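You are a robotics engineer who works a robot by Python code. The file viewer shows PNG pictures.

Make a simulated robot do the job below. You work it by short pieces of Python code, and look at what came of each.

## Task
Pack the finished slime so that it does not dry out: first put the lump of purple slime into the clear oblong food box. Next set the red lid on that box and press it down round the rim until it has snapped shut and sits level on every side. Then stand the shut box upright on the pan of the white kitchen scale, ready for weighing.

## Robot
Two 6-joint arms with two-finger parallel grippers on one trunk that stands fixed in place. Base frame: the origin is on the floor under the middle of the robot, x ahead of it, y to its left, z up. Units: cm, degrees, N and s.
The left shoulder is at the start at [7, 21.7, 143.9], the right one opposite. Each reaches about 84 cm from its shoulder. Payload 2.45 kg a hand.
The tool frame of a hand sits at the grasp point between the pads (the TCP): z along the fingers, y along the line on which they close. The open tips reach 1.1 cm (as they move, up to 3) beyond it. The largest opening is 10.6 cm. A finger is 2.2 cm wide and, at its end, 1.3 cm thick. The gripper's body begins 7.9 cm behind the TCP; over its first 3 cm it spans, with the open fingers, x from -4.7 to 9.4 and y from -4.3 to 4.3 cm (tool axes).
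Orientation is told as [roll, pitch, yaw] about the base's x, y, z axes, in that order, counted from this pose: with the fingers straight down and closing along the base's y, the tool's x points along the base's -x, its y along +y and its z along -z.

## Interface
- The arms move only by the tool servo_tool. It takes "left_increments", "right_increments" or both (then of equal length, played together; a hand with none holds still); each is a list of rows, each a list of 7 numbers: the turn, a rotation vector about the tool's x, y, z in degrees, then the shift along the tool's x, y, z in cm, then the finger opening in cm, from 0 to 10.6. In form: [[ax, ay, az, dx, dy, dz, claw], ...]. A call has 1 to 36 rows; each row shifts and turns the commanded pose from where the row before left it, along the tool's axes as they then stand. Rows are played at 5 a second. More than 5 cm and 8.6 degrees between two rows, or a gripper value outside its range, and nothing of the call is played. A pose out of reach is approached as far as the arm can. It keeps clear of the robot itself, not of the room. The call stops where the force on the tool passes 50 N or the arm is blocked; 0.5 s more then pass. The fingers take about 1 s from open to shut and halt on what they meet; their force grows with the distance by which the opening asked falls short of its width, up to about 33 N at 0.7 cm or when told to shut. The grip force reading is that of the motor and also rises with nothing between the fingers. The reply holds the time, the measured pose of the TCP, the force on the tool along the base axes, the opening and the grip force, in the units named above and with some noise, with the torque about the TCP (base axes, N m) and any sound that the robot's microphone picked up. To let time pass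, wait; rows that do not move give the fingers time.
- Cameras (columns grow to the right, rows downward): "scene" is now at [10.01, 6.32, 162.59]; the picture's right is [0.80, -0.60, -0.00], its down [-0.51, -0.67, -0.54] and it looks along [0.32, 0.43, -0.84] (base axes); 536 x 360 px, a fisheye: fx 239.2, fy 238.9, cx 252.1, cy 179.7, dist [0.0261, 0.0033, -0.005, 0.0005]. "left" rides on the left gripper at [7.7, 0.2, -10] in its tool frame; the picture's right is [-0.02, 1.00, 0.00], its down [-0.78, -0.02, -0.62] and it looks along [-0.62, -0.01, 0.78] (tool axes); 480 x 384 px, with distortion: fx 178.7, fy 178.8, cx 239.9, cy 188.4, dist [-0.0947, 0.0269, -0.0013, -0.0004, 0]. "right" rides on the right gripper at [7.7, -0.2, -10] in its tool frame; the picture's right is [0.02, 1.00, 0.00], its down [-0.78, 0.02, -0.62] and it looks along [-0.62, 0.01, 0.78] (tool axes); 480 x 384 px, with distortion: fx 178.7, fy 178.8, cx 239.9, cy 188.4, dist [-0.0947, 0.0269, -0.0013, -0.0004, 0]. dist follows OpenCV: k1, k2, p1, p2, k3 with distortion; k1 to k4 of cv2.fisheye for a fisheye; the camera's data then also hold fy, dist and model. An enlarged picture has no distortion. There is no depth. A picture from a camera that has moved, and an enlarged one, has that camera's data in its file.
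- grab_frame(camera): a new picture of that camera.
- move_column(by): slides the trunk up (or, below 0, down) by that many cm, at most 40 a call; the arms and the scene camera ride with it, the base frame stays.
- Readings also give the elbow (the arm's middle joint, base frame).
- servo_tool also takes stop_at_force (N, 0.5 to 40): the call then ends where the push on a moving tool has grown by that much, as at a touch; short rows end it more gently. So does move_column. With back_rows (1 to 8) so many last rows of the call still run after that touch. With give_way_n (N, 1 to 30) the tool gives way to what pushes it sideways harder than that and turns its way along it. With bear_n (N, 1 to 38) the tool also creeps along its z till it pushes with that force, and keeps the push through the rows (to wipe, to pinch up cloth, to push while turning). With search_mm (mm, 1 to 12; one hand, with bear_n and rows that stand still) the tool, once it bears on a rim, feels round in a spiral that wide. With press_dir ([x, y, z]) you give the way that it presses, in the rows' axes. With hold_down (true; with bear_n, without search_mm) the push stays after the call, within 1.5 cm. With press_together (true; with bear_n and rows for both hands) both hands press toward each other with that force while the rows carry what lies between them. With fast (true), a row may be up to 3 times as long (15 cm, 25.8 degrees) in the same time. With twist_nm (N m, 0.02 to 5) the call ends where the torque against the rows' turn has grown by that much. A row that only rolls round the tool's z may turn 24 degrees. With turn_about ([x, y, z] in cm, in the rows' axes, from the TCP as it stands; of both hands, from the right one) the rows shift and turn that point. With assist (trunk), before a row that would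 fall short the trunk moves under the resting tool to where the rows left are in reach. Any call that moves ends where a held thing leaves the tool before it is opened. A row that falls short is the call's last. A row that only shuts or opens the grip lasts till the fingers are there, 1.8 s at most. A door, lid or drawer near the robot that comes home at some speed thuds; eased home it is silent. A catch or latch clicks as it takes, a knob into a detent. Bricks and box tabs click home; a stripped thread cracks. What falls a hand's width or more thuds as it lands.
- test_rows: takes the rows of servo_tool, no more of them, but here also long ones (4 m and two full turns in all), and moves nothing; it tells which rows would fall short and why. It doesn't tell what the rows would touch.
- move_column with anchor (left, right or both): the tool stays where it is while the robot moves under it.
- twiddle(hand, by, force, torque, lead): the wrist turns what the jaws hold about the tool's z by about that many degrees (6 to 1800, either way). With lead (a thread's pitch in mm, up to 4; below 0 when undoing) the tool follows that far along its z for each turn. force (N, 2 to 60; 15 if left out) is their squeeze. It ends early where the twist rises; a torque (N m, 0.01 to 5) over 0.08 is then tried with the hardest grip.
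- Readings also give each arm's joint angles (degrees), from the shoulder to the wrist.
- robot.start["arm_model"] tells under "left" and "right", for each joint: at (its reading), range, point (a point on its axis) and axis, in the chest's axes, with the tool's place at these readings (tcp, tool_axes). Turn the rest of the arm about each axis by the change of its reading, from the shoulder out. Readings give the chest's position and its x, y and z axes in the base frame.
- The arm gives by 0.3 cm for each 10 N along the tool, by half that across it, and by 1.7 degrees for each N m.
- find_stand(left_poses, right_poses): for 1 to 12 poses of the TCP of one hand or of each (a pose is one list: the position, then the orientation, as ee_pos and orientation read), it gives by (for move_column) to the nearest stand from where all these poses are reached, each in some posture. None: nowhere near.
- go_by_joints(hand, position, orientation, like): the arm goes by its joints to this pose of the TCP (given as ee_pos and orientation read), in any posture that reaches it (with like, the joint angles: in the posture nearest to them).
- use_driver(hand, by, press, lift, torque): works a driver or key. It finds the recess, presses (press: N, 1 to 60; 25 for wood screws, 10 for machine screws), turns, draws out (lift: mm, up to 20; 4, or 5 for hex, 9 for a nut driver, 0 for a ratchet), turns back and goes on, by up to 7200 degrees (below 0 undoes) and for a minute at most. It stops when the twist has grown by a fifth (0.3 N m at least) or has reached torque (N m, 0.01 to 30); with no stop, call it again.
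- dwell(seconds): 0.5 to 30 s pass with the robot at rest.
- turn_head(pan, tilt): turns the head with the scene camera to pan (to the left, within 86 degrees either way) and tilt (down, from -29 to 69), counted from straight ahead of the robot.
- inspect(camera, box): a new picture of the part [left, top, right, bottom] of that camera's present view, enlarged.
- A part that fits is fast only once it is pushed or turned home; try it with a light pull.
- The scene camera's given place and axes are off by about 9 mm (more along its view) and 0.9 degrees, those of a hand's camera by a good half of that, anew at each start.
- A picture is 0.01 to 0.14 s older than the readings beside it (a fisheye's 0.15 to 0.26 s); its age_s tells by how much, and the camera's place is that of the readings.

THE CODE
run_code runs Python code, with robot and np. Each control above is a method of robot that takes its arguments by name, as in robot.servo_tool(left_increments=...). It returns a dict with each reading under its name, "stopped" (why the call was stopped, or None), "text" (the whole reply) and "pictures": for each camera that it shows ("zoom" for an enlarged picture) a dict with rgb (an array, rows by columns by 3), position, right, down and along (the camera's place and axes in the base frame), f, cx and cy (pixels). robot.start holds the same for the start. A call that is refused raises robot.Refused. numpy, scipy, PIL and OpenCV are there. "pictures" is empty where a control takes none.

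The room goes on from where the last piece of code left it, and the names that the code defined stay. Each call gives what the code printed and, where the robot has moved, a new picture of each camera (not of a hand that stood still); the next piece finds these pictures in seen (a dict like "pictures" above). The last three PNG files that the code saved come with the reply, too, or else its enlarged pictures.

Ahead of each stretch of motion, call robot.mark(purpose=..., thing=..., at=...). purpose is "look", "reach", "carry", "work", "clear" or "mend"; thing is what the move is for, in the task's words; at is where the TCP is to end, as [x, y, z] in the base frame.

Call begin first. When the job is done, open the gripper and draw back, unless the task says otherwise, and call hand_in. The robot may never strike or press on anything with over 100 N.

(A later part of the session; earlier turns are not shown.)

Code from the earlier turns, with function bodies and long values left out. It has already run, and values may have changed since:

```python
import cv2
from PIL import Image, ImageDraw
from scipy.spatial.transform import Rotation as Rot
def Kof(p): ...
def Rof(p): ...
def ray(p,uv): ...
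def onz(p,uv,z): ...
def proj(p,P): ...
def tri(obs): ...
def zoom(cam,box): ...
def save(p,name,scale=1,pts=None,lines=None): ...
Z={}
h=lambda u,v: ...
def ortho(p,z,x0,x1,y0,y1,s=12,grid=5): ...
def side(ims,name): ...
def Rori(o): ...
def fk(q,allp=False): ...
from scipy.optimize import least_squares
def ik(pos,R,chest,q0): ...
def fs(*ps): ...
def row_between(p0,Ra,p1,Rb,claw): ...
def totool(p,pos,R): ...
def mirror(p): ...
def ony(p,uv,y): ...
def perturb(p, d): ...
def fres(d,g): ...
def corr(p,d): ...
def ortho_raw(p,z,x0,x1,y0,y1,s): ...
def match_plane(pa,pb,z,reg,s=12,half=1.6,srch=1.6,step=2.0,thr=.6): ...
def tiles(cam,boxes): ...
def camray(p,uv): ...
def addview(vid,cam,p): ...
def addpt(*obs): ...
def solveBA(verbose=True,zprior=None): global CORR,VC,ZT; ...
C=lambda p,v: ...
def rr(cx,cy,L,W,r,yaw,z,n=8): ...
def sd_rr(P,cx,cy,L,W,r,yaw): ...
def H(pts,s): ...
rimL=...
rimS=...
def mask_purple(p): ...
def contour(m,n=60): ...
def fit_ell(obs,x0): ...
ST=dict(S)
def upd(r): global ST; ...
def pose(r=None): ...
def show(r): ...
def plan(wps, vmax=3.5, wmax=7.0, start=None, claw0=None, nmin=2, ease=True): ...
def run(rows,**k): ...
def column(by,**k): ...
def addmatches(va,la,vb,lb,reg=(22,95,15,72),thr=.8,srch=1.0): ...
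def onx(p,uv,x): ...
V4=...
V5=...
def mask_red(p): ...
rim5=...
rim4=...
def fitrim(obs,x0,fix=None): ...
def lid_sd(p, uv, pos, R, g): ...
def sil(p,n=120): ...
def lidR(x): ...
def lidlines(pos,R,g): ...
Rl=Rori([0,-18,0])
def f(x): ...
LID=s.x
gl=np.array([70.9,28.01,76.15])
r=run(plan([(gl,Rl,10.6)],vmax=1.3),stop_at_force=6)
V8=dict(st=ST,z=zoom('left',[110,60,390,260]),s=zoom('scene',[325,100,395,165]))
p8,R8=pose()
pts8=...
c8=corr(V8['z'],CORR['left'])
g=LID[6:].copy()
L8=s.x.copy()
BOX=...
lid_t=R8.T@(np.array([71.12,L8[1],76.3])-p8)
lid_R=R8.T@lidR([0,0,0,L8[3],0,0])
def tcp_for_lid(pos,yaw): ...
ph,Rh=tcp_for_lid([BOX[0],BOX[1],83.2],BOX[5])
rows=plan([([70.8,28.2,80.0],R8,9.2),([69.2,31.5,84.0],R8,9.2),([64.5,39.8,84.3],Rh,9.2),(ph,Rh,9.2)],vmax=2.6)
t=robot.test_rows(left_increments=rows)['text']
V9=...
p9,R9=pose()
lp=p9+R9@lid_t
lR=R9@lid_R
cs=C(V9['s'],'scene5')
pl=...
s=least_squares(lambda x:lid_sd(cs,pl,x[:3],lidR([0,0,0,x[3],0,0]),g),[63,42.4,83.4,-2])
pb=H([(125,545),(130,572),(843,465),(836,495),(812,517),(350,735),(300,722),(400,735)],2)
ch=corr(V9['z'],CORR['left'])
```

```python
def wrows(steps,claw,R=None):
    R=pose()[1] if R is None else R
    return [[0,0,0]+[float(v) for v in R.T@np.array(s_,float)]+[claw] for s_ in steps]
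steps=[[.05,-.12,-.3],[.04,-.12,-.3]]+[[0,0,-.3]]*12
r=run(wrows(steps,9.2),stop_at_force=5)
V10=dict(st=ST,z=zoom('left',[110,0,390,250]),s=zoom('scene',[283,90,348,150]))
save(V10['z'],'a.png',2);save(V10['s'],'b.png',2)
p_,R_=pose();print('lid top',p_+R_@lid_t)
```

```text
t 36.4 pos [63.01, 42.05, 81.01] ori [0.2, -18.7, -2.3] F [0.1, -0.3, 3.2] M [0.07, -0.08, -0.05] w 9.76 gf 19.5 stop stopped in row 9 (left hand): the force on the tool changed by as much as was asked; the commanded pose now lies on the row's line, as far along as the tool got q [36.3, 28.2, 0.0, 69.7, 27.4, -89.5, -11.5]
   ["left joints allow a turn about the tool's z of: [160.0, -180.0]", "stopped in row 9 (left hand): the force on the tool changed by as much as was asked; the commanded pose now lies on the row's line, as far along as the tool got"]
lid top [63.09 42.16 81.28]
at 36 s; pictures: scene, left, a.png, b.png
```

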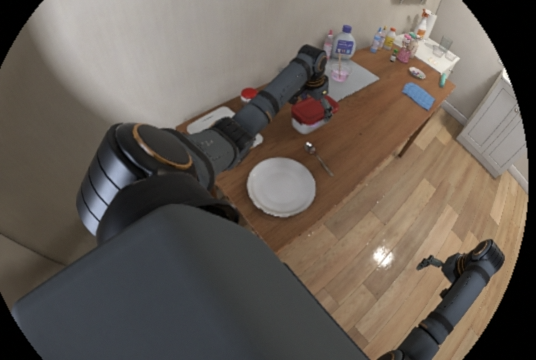

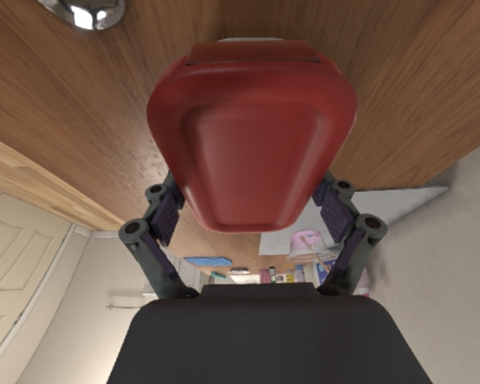

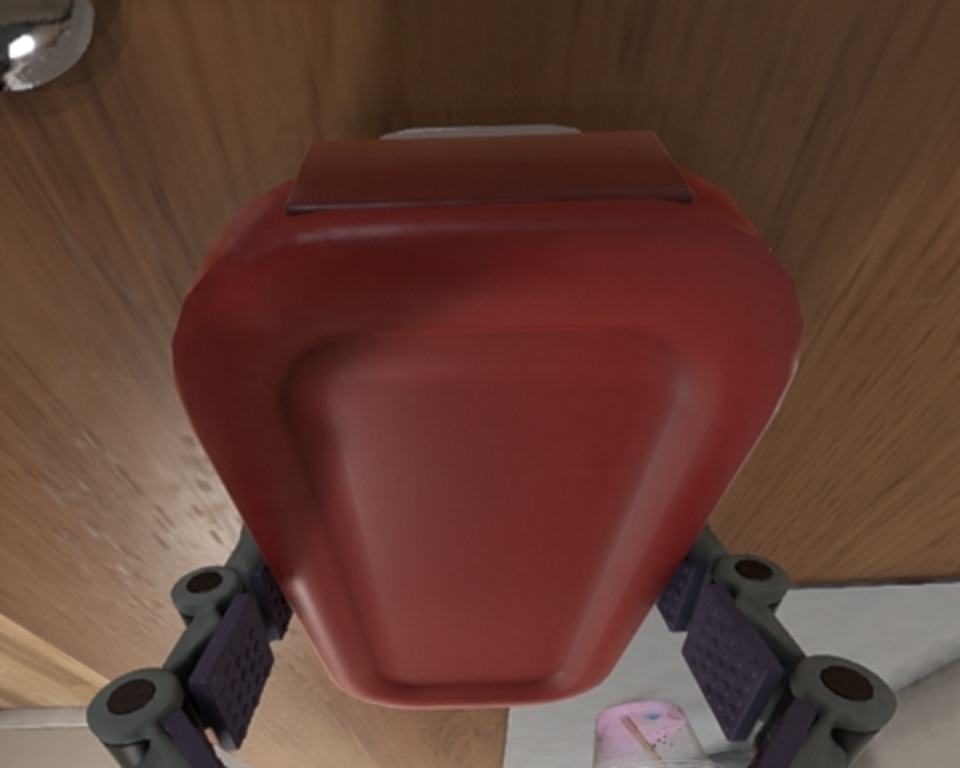

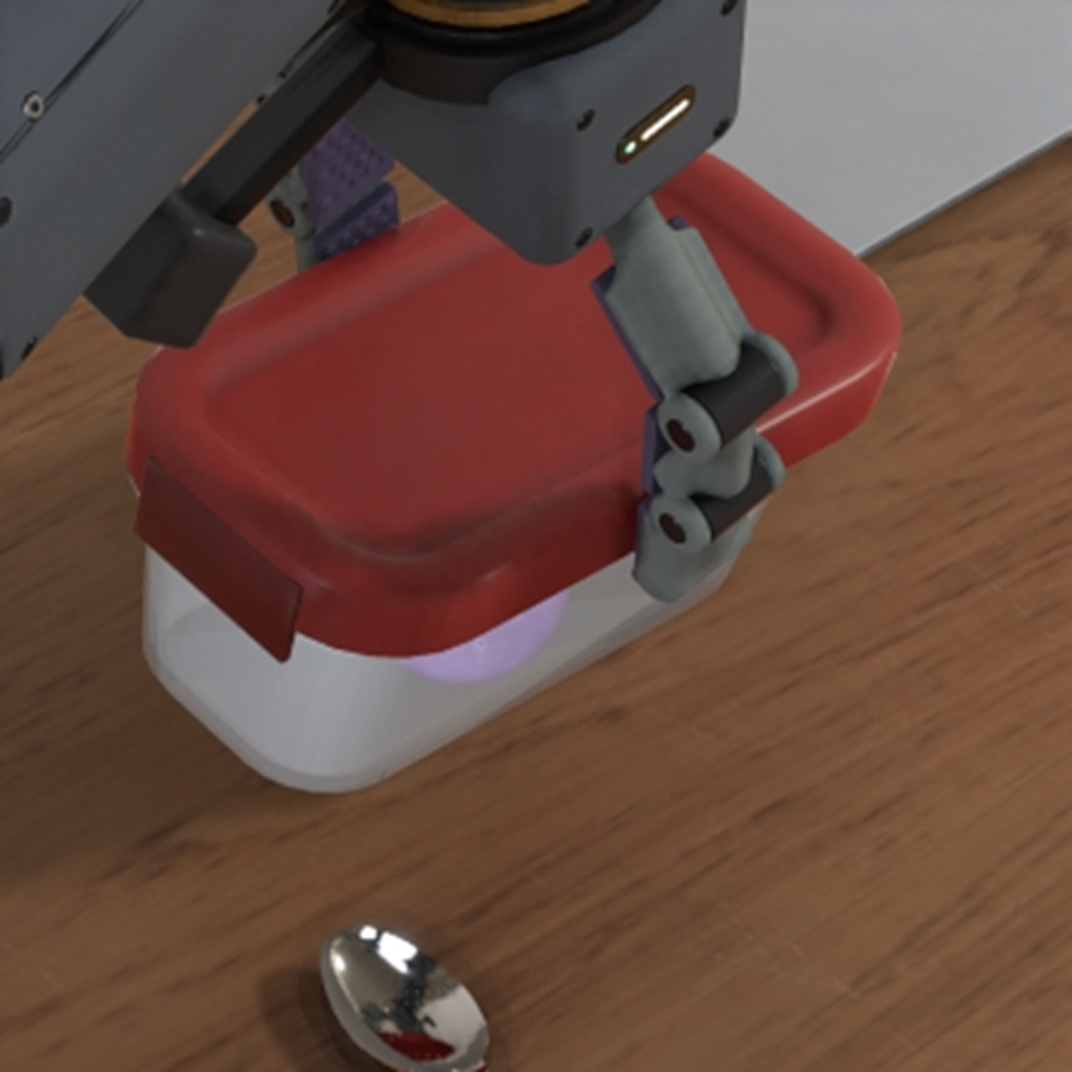

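```python
r=run(wrows([[0,.04,.25],[-.05,.16,0],[0,0,0]],9.2))
V11=dict(st=ST,z=zoom('left',[160,15,340,100]),s=zoom('scene',[283,90,348,150]))
p_,R_=pose();print('lid top',p_+R_@lid_t)
save(V11['z'],'a.png',2)
ch=corr(V11['z'],CORR['left']);save(ch,'b.png',2,lines=[rr(*BOX)])
```

```text
t 37.5 pos [62.92, 42.21, 81.21] ori [-0.1, -18.3, -2.0] F [-0.2, -0.2, -0.6] M [0.03, 0.02, 0.02] w 9.76 gf 18.8 stop None q [36.5, 28.3, 0.0, 69.5, 27.5, -89.9, -11.5]
   ["left joints allow a turn about the tool's z of: [160.0, -180.0]"]
lid top [63.   42.32 81.48]
at 37 s; pictures: scene, a.png, b.png
```

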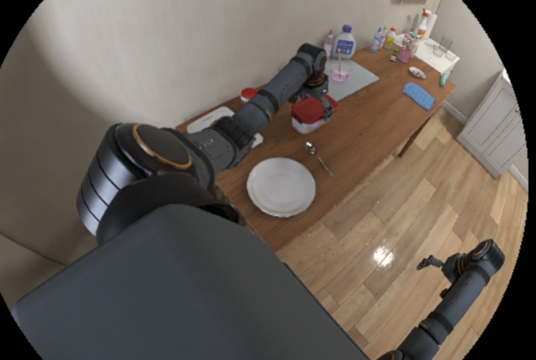

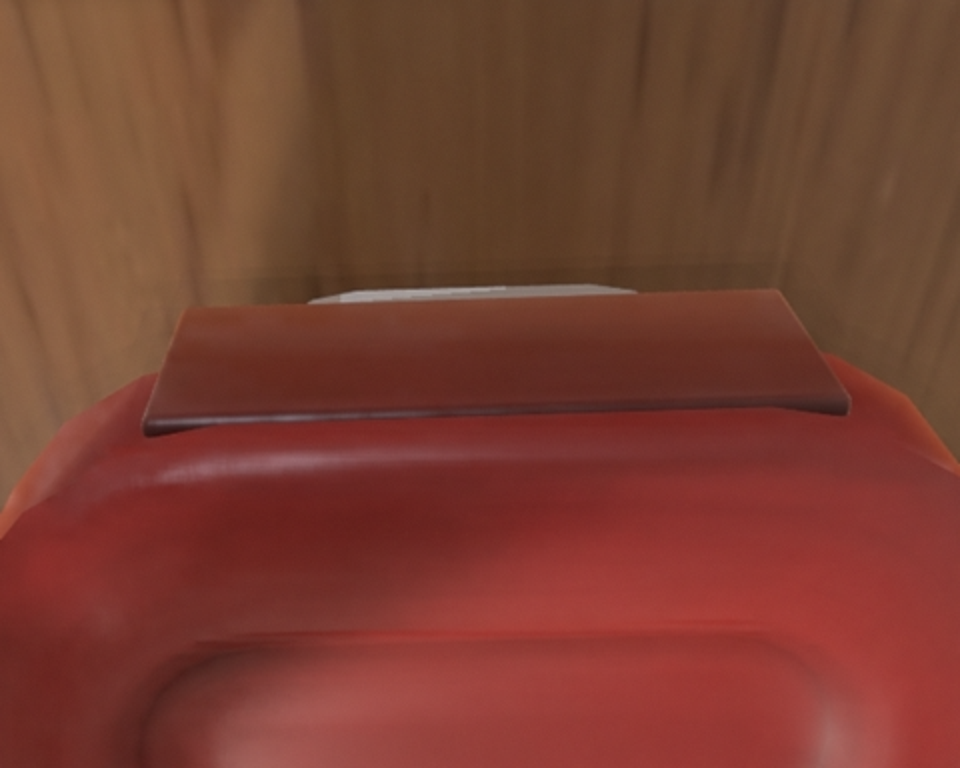

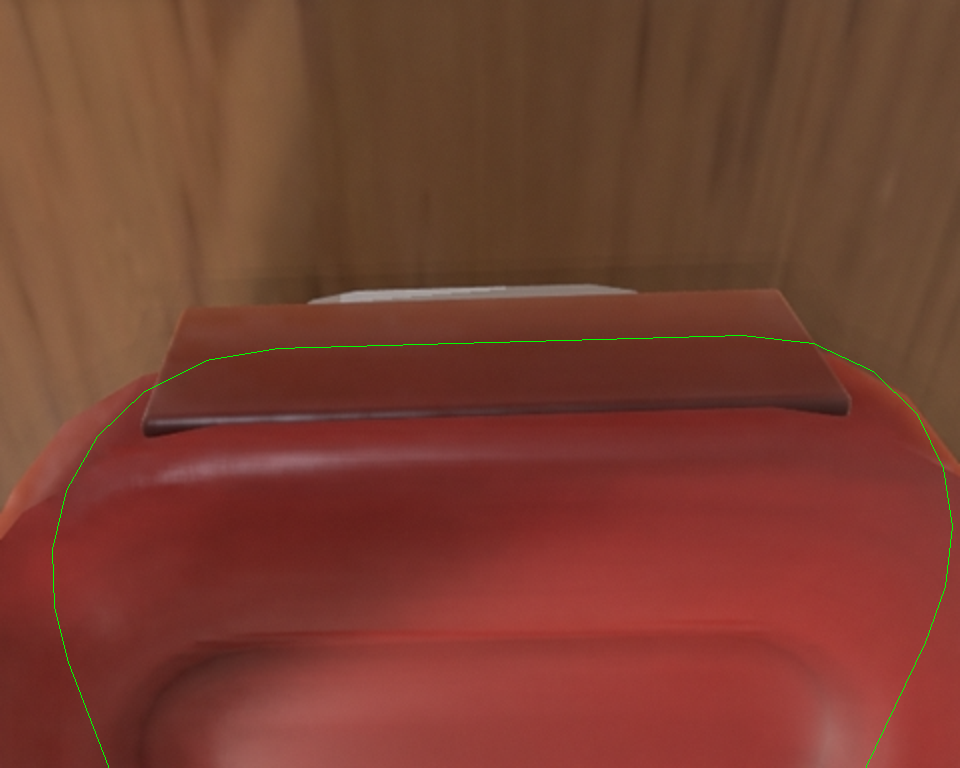

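```python
lp=p_+R_@lid_t
def inbox(P):
    c,s_=np.cos(np.radians(BOX[5])),np.sin(np.radians(BOX[5]));return (np.atleast_2d(P)[:,:2]-BOX[:2])@np.array([[c,-s_],[s_,c]])
ft=inbox(onz(ch,H([(308,302),(637,291),(357,289),(597,284)],2),73.9));tb=inbox(onz(ch,H([(183,309),(780,290)],2),lp[2]-2.6))
print(ft,ft.mean(0),tb,tb.mean(0))
dy=float(np.clip(ft.mean(0)[1]-tb.mean(0)[1],0,.2));print(dy)
r=run(wrows([[0,dy+.03,0]]+[[0,0,-.25]]*9,9.2),stop_at_force=5)
V12=dict(st=ST,z=zoom('left',[110,0,390,250]),s=zoom('scene',[283,90,348,150]))
save(V12['z'],'a.png',2);save(V12['s'],'b.png',2)
p_,R_=pose();print('lid top',p_+R_@lid_t)
```

```text
[[-6.94 -2.17]
 [-6.95  2.03]
 [-7.05 -1.53]
 [-7.03  1.51]] [-6.99 -0.04] [[-8.29 -2.71]
 [-8.3   2.29]] [-8.3  -0.21]
0.17613035221619971
t 39.0 pos [62.9, 42.4, 81.06] ori [-0.5, -18.5, -2.0] F [0.7, -0.9, 1.4] M [-0.07, -0.04, 0.02] w 9.76 gf 19.6 stop stopped in row 5 (left hand): the force on the tool changed by as much as was asked; the commanded pose now lies on the row's line, as far along as the tool got q [36.5, 28.7, 0.0, 68.9, 28.3, -89.2, -11.7]
   ["left joints allow a turn about the tool's z of: [160.0, -180.0]", "stopped in row 5 (left hand): the force on the tool changed by as much as was asked; the commanded pose now lies on the row's line, as far along as the tool got"]
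lid top [62.98 42.51 81.33]
at 39 s; pictures: scene, a.png, b.png
```

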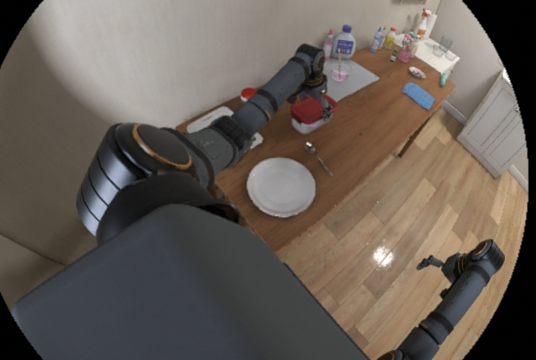

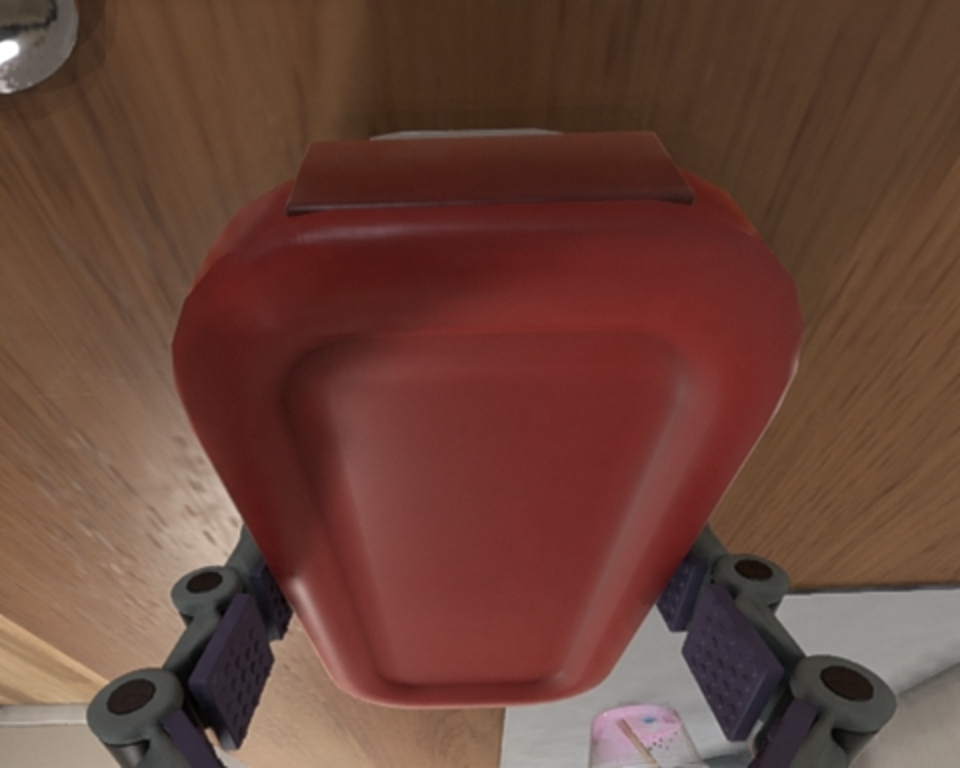

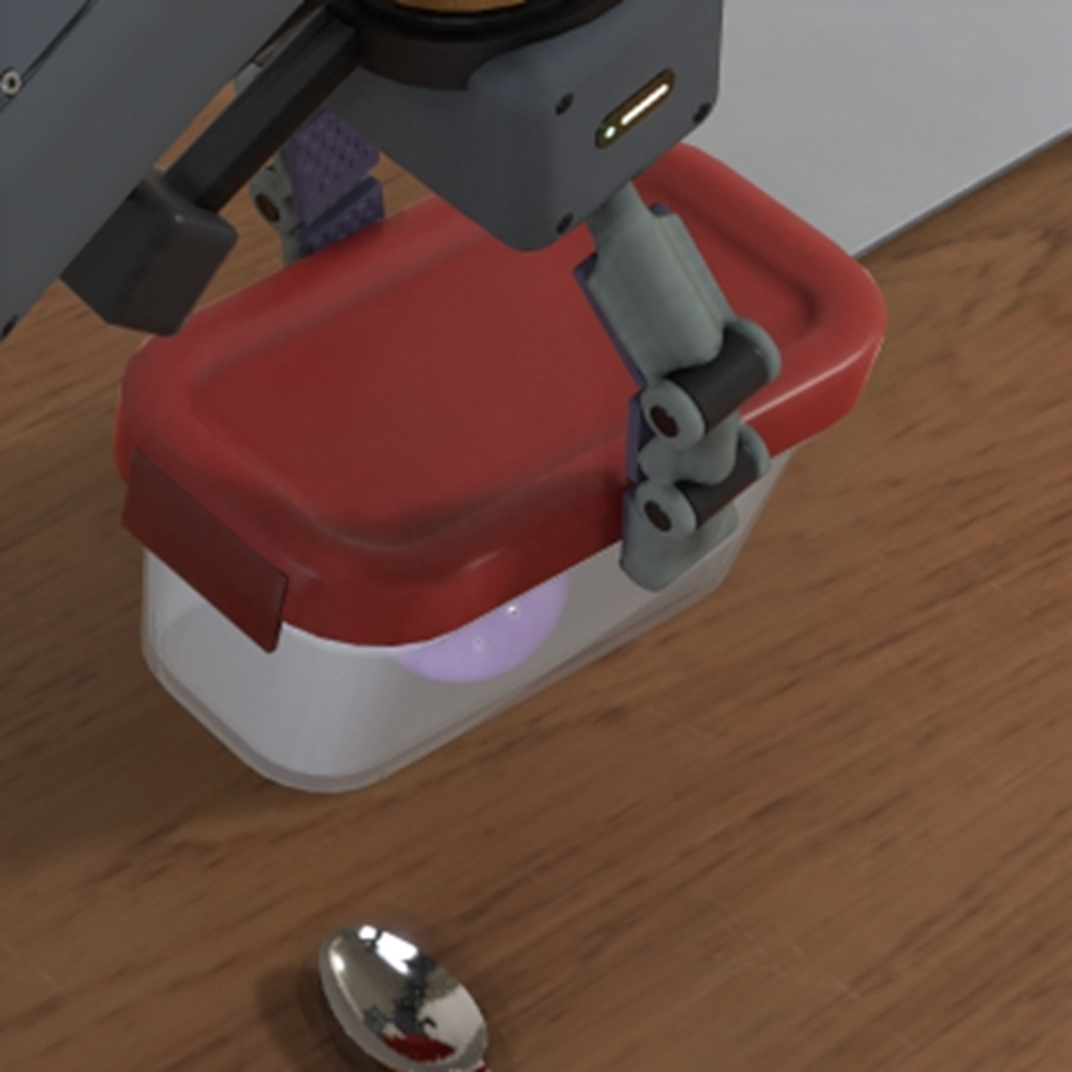

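```python
r=run(wrows([[.02,-.05,.15],[.02,-.1,0],[0,0,0]],9.2))
p_,R_=pose();lp=p_+R_@lid_t;print('lid top',lp,Rot.from_matrix(R_@lid_R).as_euler('ZYX',degrees=True))
if abs(lp[1]-42.34)<.07:
    r=run(wrows([[0,0,-.2]]*10,9.2),stop_at_force=5)
    p_,R_=pose();print('lid top',p_+R_@lid_t)
V13=dict(st=ST,z=zoom('left',[110,0,390,250]),s=zoom('scene',[283,90,348,150]))
save(V13['z'],'a.png',2);save(V13['s'],'b.png',2)
```

```text
t 39.8 pos [62.98, 42.26, 81.22] ori [-0.2, -18.0, -1.9] F [-0.5, -0.7, 0.4] M [0.01, -0.03, -0.04] w 9.76 gf 19.3 stop None q [36.9, 28.3, 0.0, 69.0, 27.4, -90.1, -11.6]
   ["left joints allow a turn about the tool's z of: [160.0, -180.0]"]
lid top [63.06 42.37 81.49] [-2.23 -0.   -0.1 ]
t 41.1 pos [62.94, 42.3, 81.01] ori [0.1, -18.5, -2.1] F [0.3, -1.3, 1.0] M [0.06, -0.14, -0.05] w 9.76 gf 19.4 stop stopped in row 4 (left hand): the force on the tool changed by as much as was asked; the commanded pose now lies on the row's line, as far along as the tool got q [36.4, 28.4, 0.0, 69.4, 27.5, -89.5, -11.7]
   ["left joints allow a turn about the tool's z of: [160.0, -180.0]", "stopped in row 4 (left hand): the force on the tool changed by as much as was asked; the commanded pose now lies on the row's line, as far along as the tool got"]
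lid top [63.02 42.41 81.28]
at 41 s; pictures: scene, a.png, b.png
```

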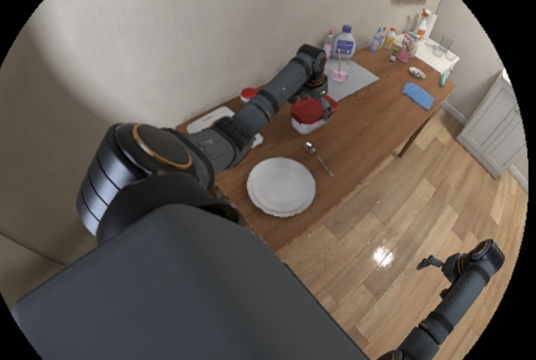

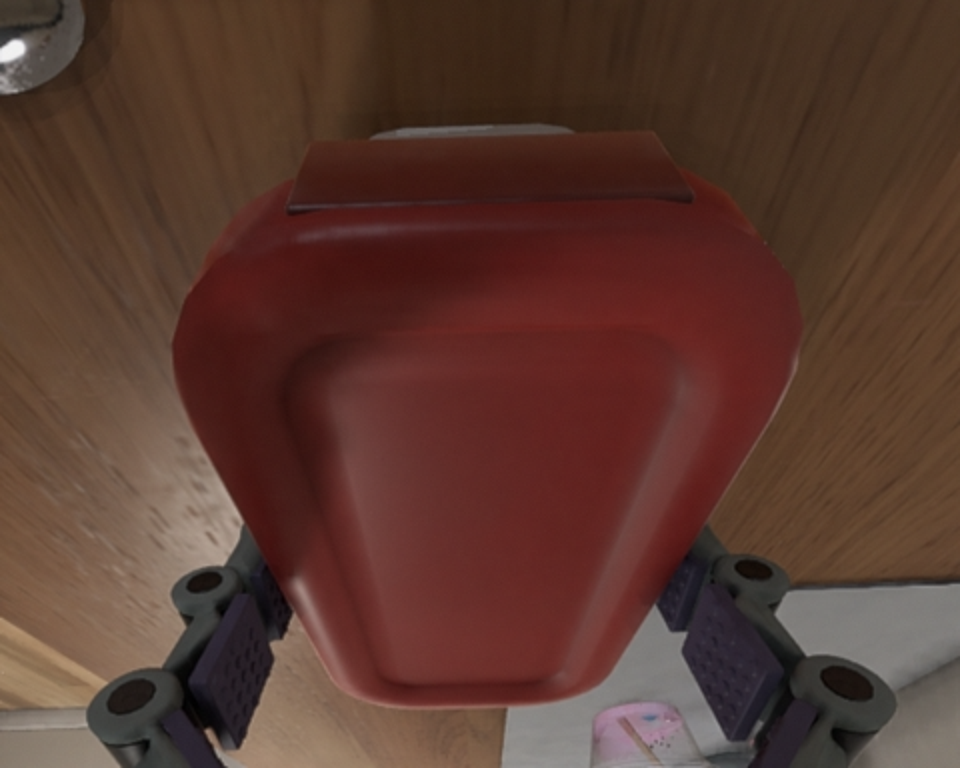

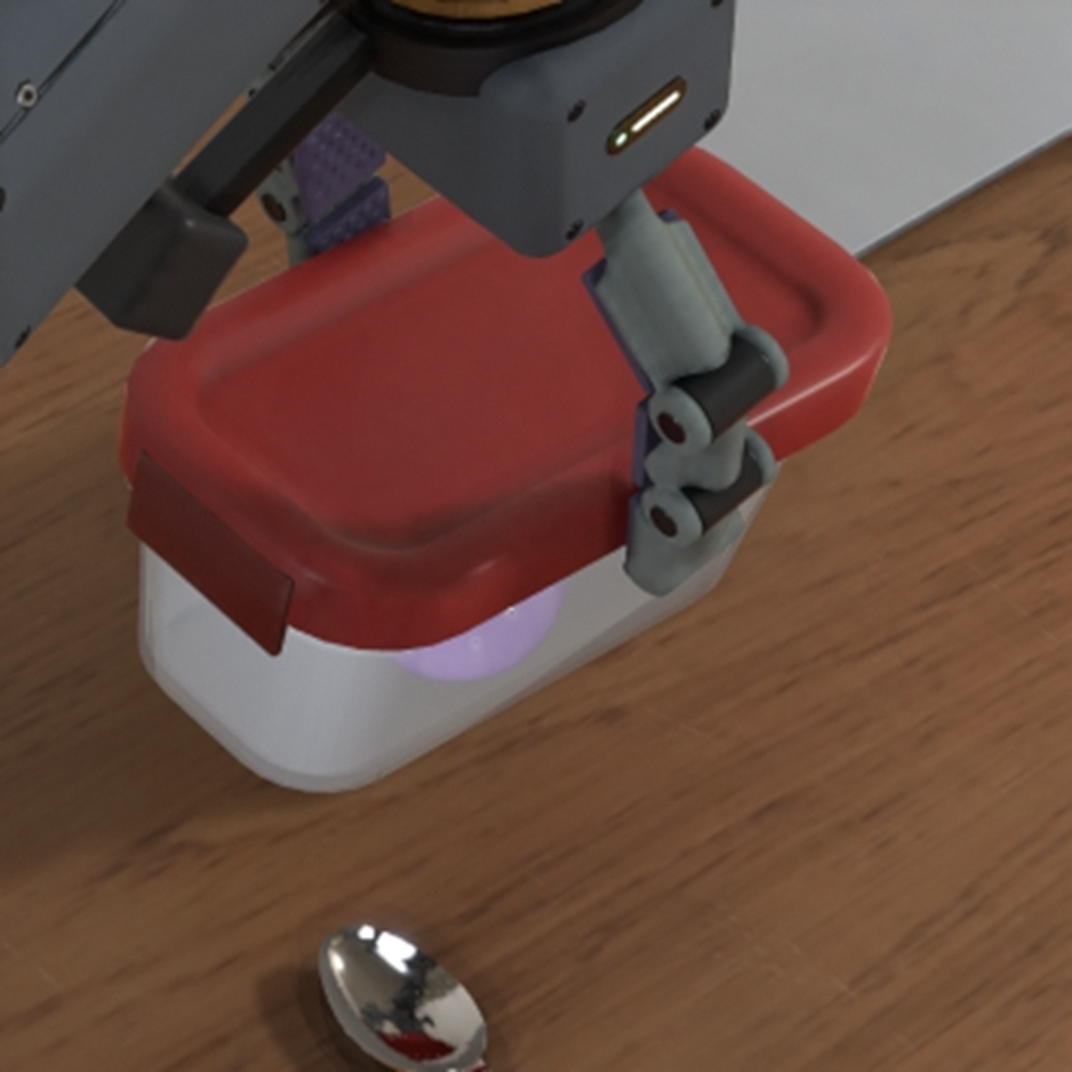

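```python
robot.mark(purpose='work',thing='red lid',at=[62.95,42.3,80.0])
r=run(wrows([[0,0,-.15]]*10,9.2),stop_at_force=14)
p_,R_=pose();print('lid top',p_+R_@lid_t)
V14=dict(st=ST,z=zoom('left',[110,0,390,250]),s=zoom('scene',[283,90,348,150]))
save(V14['z'],'a.png',2);save(V14['s'],'b.png',2)
```

```text
t 43.6 pos [62.85, 42.31, 80.13] ori [0.7, -18.5, -2.5] F [-0.9, -0.5, 9.6] M [0.36, -0.01, -0.07] w 9.8 gf 20.5 stop None q [36.0, 27.7, 0.0, 68.3, 26.4, -88.1, -12.1]
   ["left joints allow a turn about the tool's z of: [160.0, -180.0]"]
lid top [62.93 42.41 80.4 ]
at 44 s; pictures: scene, left, a.png, b.png
```

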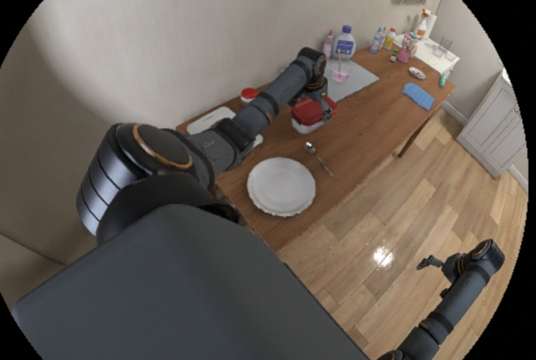

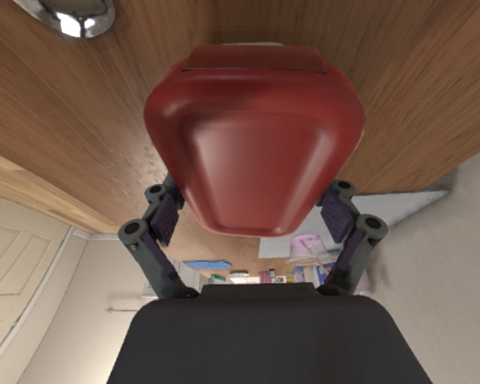

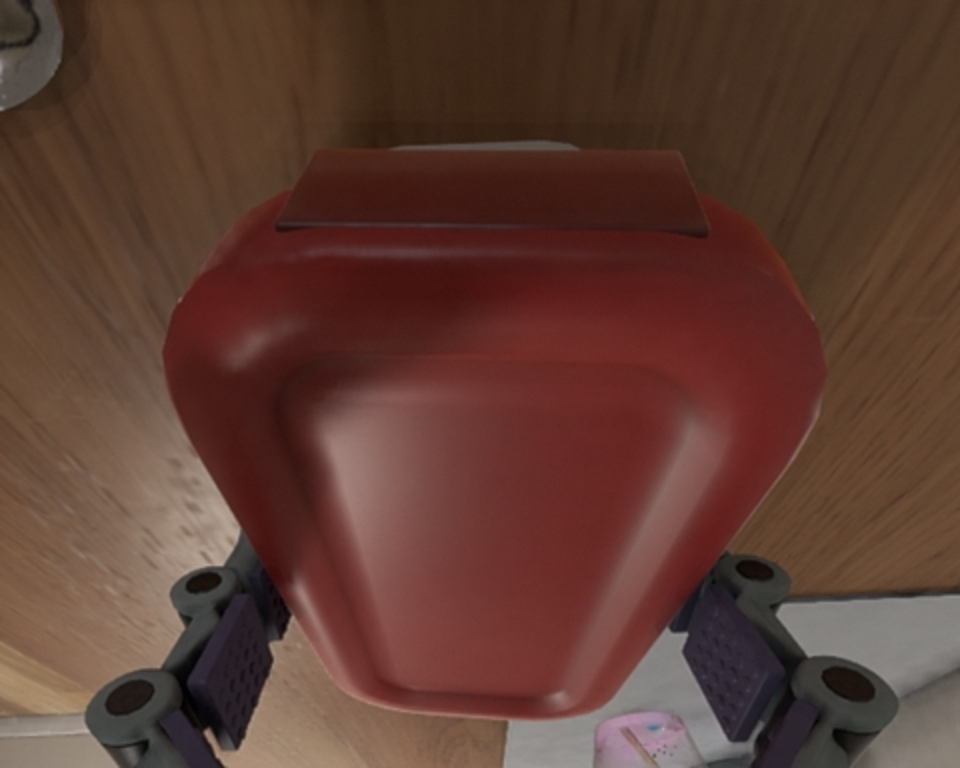

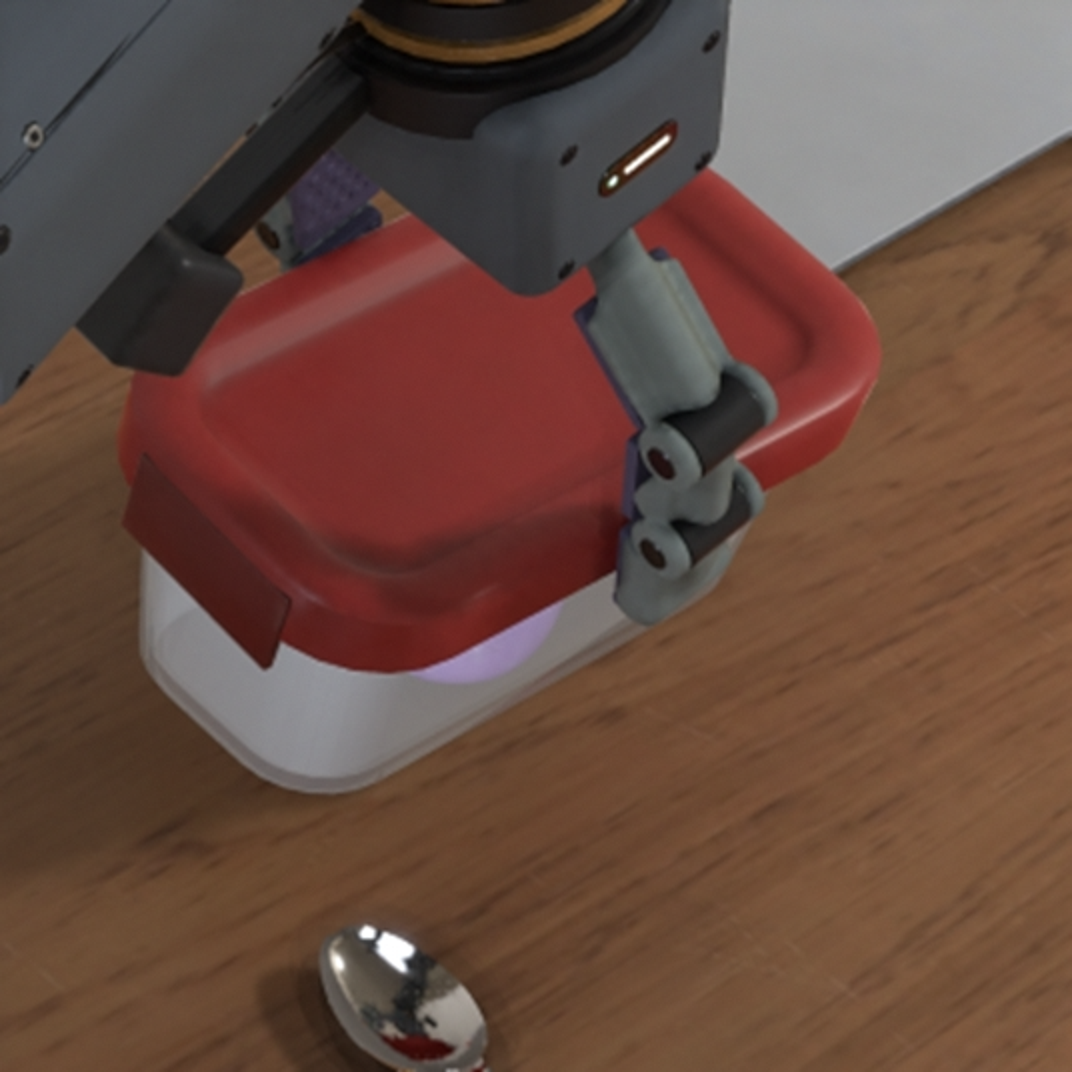

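```python
def sil2(p,excl=None,n=150):
    # silhouette points of the lid that border on non-robot background
    m=mask_red(p);c=contour(m,n);a=np.array(p['rgb'],float);out=[]
    mb=cv2.GaussianBlur(m.astype(np.float32),(0,0),2.5);gy,gx=np.gradient(mb)
    for u,v in c:
        i,j=int(v),int(u);nrm=-np.array([gx[i,j],gy[i,j]]);nn=np.linalg.norm(nrm)
        if nn<1e-6: continue
        nrm/=nn;q=np.array([u,v])+nrm*4
        if not(0<=q[0]<a.shape[1]-1 and 0<=q[1]<a.shape[0]-1):continue
        if excl and any(x0<=u*2<=x1 and y0<=v*2<=y1 for x0,y0,x1,y1 in excl):continue
        out.append(np.array([u,v])+.5*nrm)
    return np.array(out)
ch=corr(V14['z'],CORR['left']);cs=C(V14['s'],'scene5')
ph_=H([(290,191),(252,209),(215,255),(181,302),(163,350),(170,400),(205,470),(240,530),(300,632),(330,678),(355,698),(410,710),(480,717),(545,719),(590,712),(615,692),(660,635),(730,545),(790,465),(820,415),(826,365),(814,322),(785,262),(745,214),(702,195)],2)
ps2=H([(118,448),(124,410),(133,376),(250,289),(320,254),(400,218),(720,175),(790,230),(850,290),(874,325),(881,355),(872,388),(838,448),(770,487),(600,579),(500,635),(450,662),(400,673),(340,664),(295,645),(125,475)],2)
def fitlid(obs,x0,gg=None):
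    gg=g if gg is None else gg
    s=least_squares(lambda x:np.concatenate([lid_sd(p,uv,x[:3],lidR(x),gg) for p,uv in obs]),x0,loss='cauchy',f_scale=.08);return s.x,np.median(np.abs(s.fun))
print('both',fitlid([(ch,ph_),(cs,ps2)],[63,42.4,81,-2,0,4]))
print('hand',fitlid([(ch,ph_)],[63,42.4,81,-2,0,4]))
print('scene',fitlid([(cs,ps2)],[63,42.4,81,-2,0,4]))
for n,a,b in [('tt-y',(277,230),(291,598)),('tt+y',(708,235),(146,452)),('tb-y',(318,150),(268,668)),('tb+y',(680,151),(122,522))]:
    print(n,tri([(ch,h(*a)),(cs,h(*b))]))
ch13=corr(V13['z'],CORR['left']);cs13=C(V13['s'],'scene5')
for n,a,b in [('tt-y',(287,211),(294,581)),('tt+y',(693,201),(144,451)),('tb-y',(311,143),(277,655)),('tb+y',(654,131),(127,525))]:
    print('before',n,tri([(ch13,h(*a)),(cs13,h(*b))]))
side([Image.fromarray(V14['z']['rgb'][40:220,60:420]).resize((1080,540),Image.BICUBIC)],'a.png')
zz=zoom('left',[310,70,380,170]);save(zz,'b.png',2)
```

```text
both (array([63.19, 42.3 , 80.95, -2.21,  1.4 ,  5.1 ]), np.float64(0.0241582267930589))
hand (array([63.19, 42.23, 80.93, -2.69,  1.45,  5.67]), np.float64(0.02198277903084689))
scene (array([62.89, 42.11, 81.29, -1.48,  1.76,  4.78]), np.float64(0.02254397313940837))
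tt-y (array([54.59, 40.24, 80.46]), [0.0, 0.0])
tt+y (array([54.83, 45.1 , 80.85]), [0.01, 0.01])
tb-y (array([54.56, 40.44, 78.28]), [0.06, 0.06])
tb+y (array([54.71, 45.3 , 78.8 ]), [0.01, 0.01])
before tt-y (array([54.64, 40.25, 80.9 ]), [0.03, 0.03])
before tt+y (array([55.05, 45.38, 80.56]), [0.04, 0.04])
before tb-y (array([54.62, 40.25, 78.78]), [0.01, 0.01])
before tb+y (array([54.85, 45.29, 78.63]), [0.02, 0.02])
at 44 s; pictures: a.png, b.png
```

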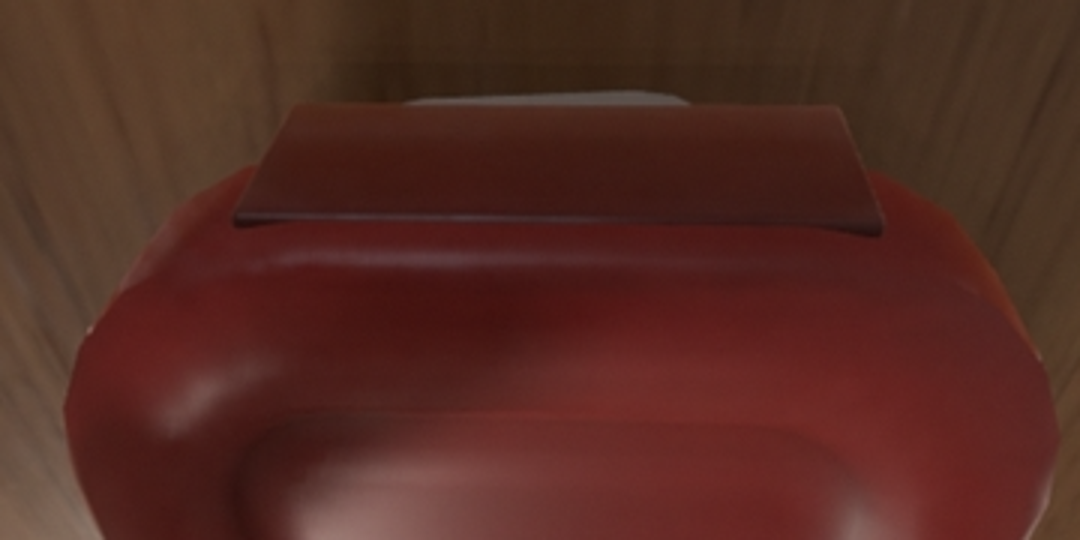

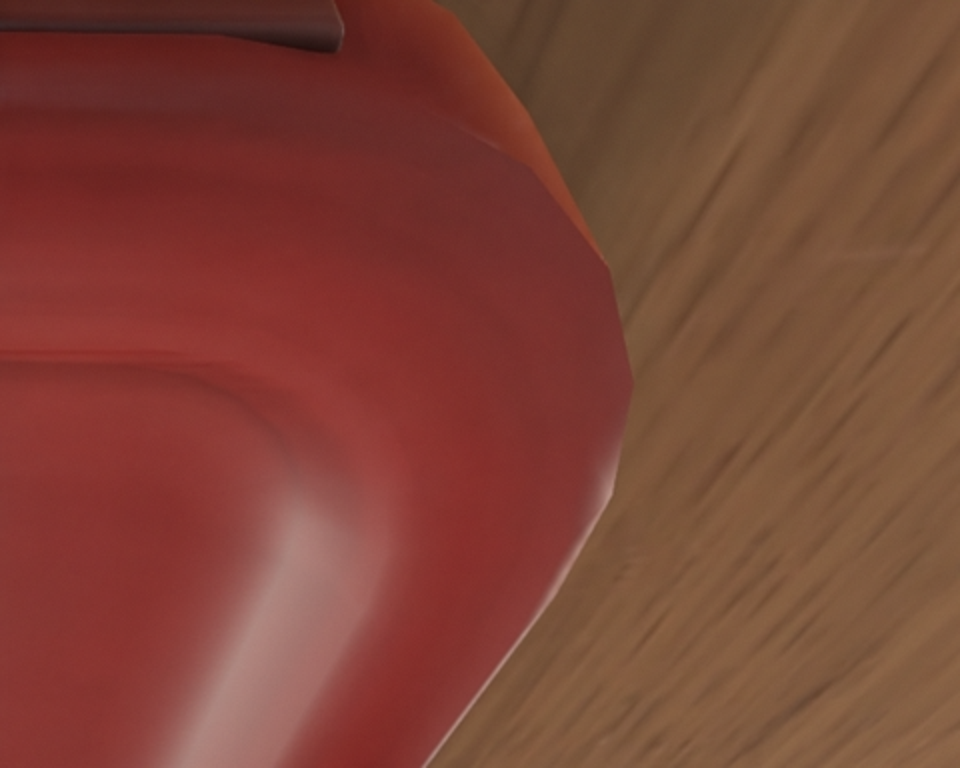

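```python
r=run(wrows([[0,.1,0]]*3+[[0,0,0]]*2,9.2))
V15=dict(st=ST,z=zoom('left',[110,0,390,250]),s=zoom('scene',[283,90,348,150]))
save(V15['z'],'a.png',2);save(V15['s'],'b.png',2)
```

```text
t 44.6 pos [62.84, 42.36, 80.1] ori [0.5, -18.6, -2.4] F [1.3, -3.0, 9.7] M [0.26, -0.04, 0.01] w 9.8 gf 19.7 stop None q [35.9, 28.0, 0.0, 68.3, 26.9, -87.9, -12.1]
   ["left joints allow a turn about the tool's z of: [160.0, -180.0]"]
at 45 s; pictures: scene, a.png, b.png
```

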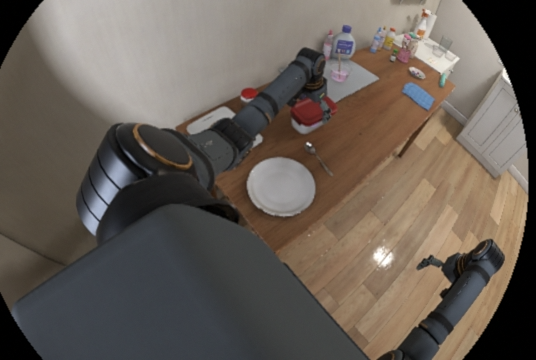

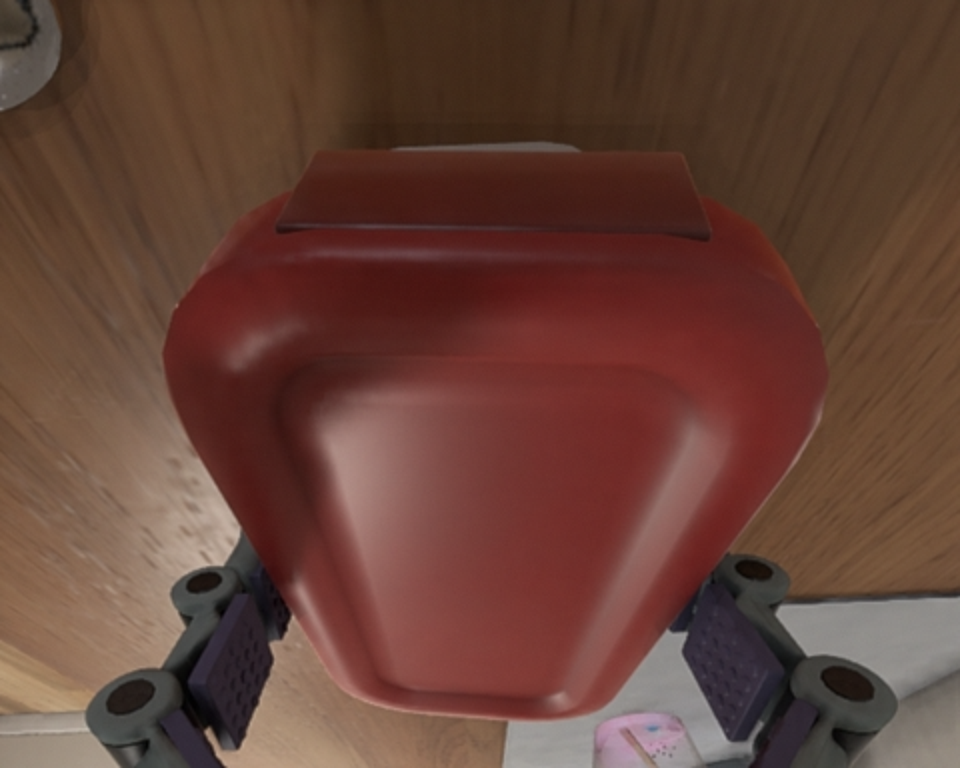

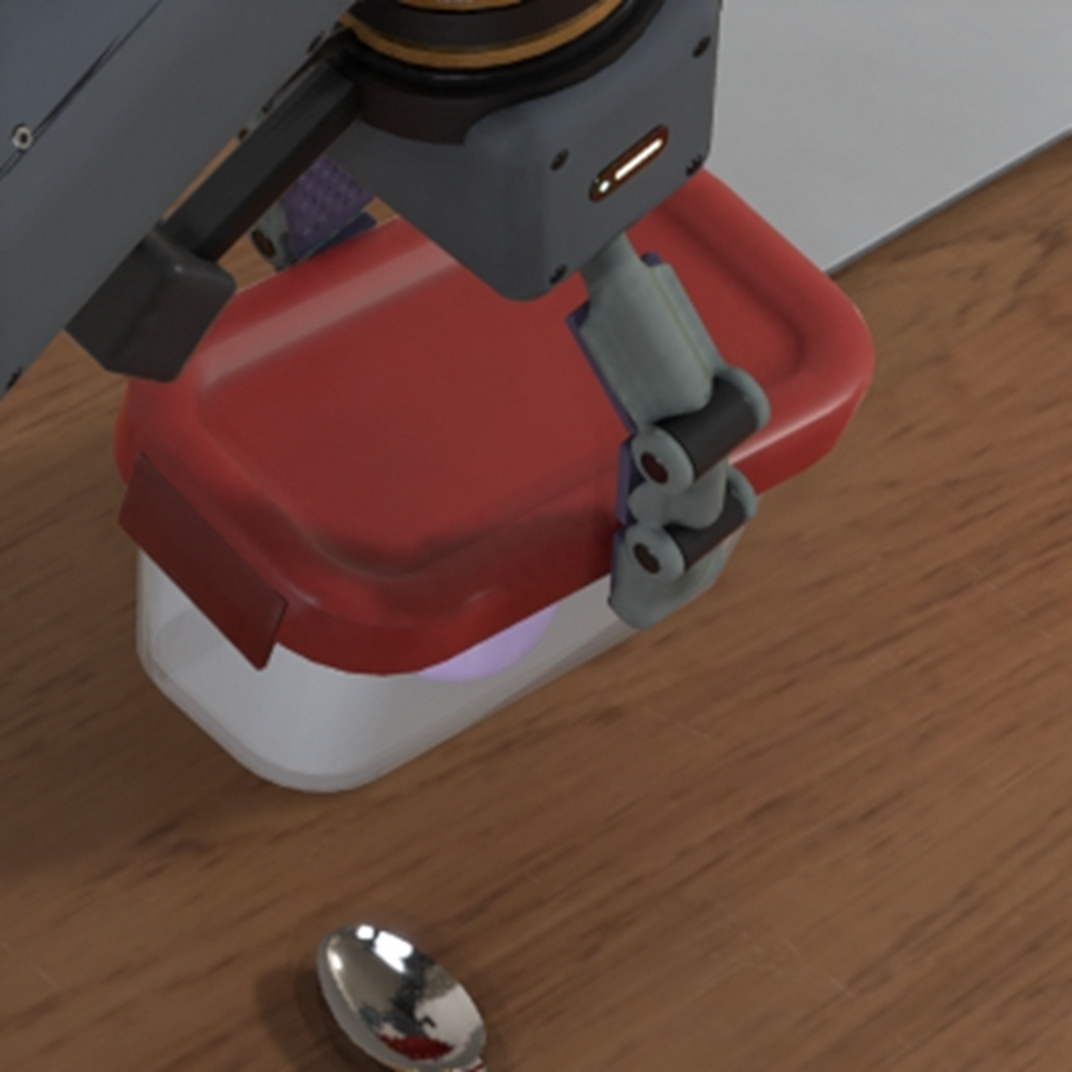

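```python
robot.mark(purpose='reach',thing='rim of the red lid',at=[63.1,42.45,85.3])
rows=wrows([[0,-.1,.3],[0,0,0],[0,0,0]],10.6)+wrows([[0,0,.8],[.05,0,1.6],[.1,0,1.8],[.1,0,1.2]],10.6)+wrows([[0,0,.2]],8.5)+wrows([[0,0,0]],5.6)
r=run(rows)
V16=dict(st=ST,z=zoom('left',[130,20,370,230]),s=zoom('scene',[283,90,348,150]))
save(V16['z'],'a.png',2);save(V16['s'],'b.png',2)
```

```text
t 47.3 pos [63.09, 42.53, 85.35] ori [-0.1, -18.1, -2.1] F [0.8, 1.3, -0.5] M [0.06, 0.0, -0.01] w 5.62 gf 0.0 stop None q [40.4, 29.4, 0.0, 71.0, 27.8, -95.4, -11.2]
   ["left joints allow a turn about the tool's z of: [160.0, -180.0]"]
at 47 s; pictures: scene, left, a.png, b.png
```

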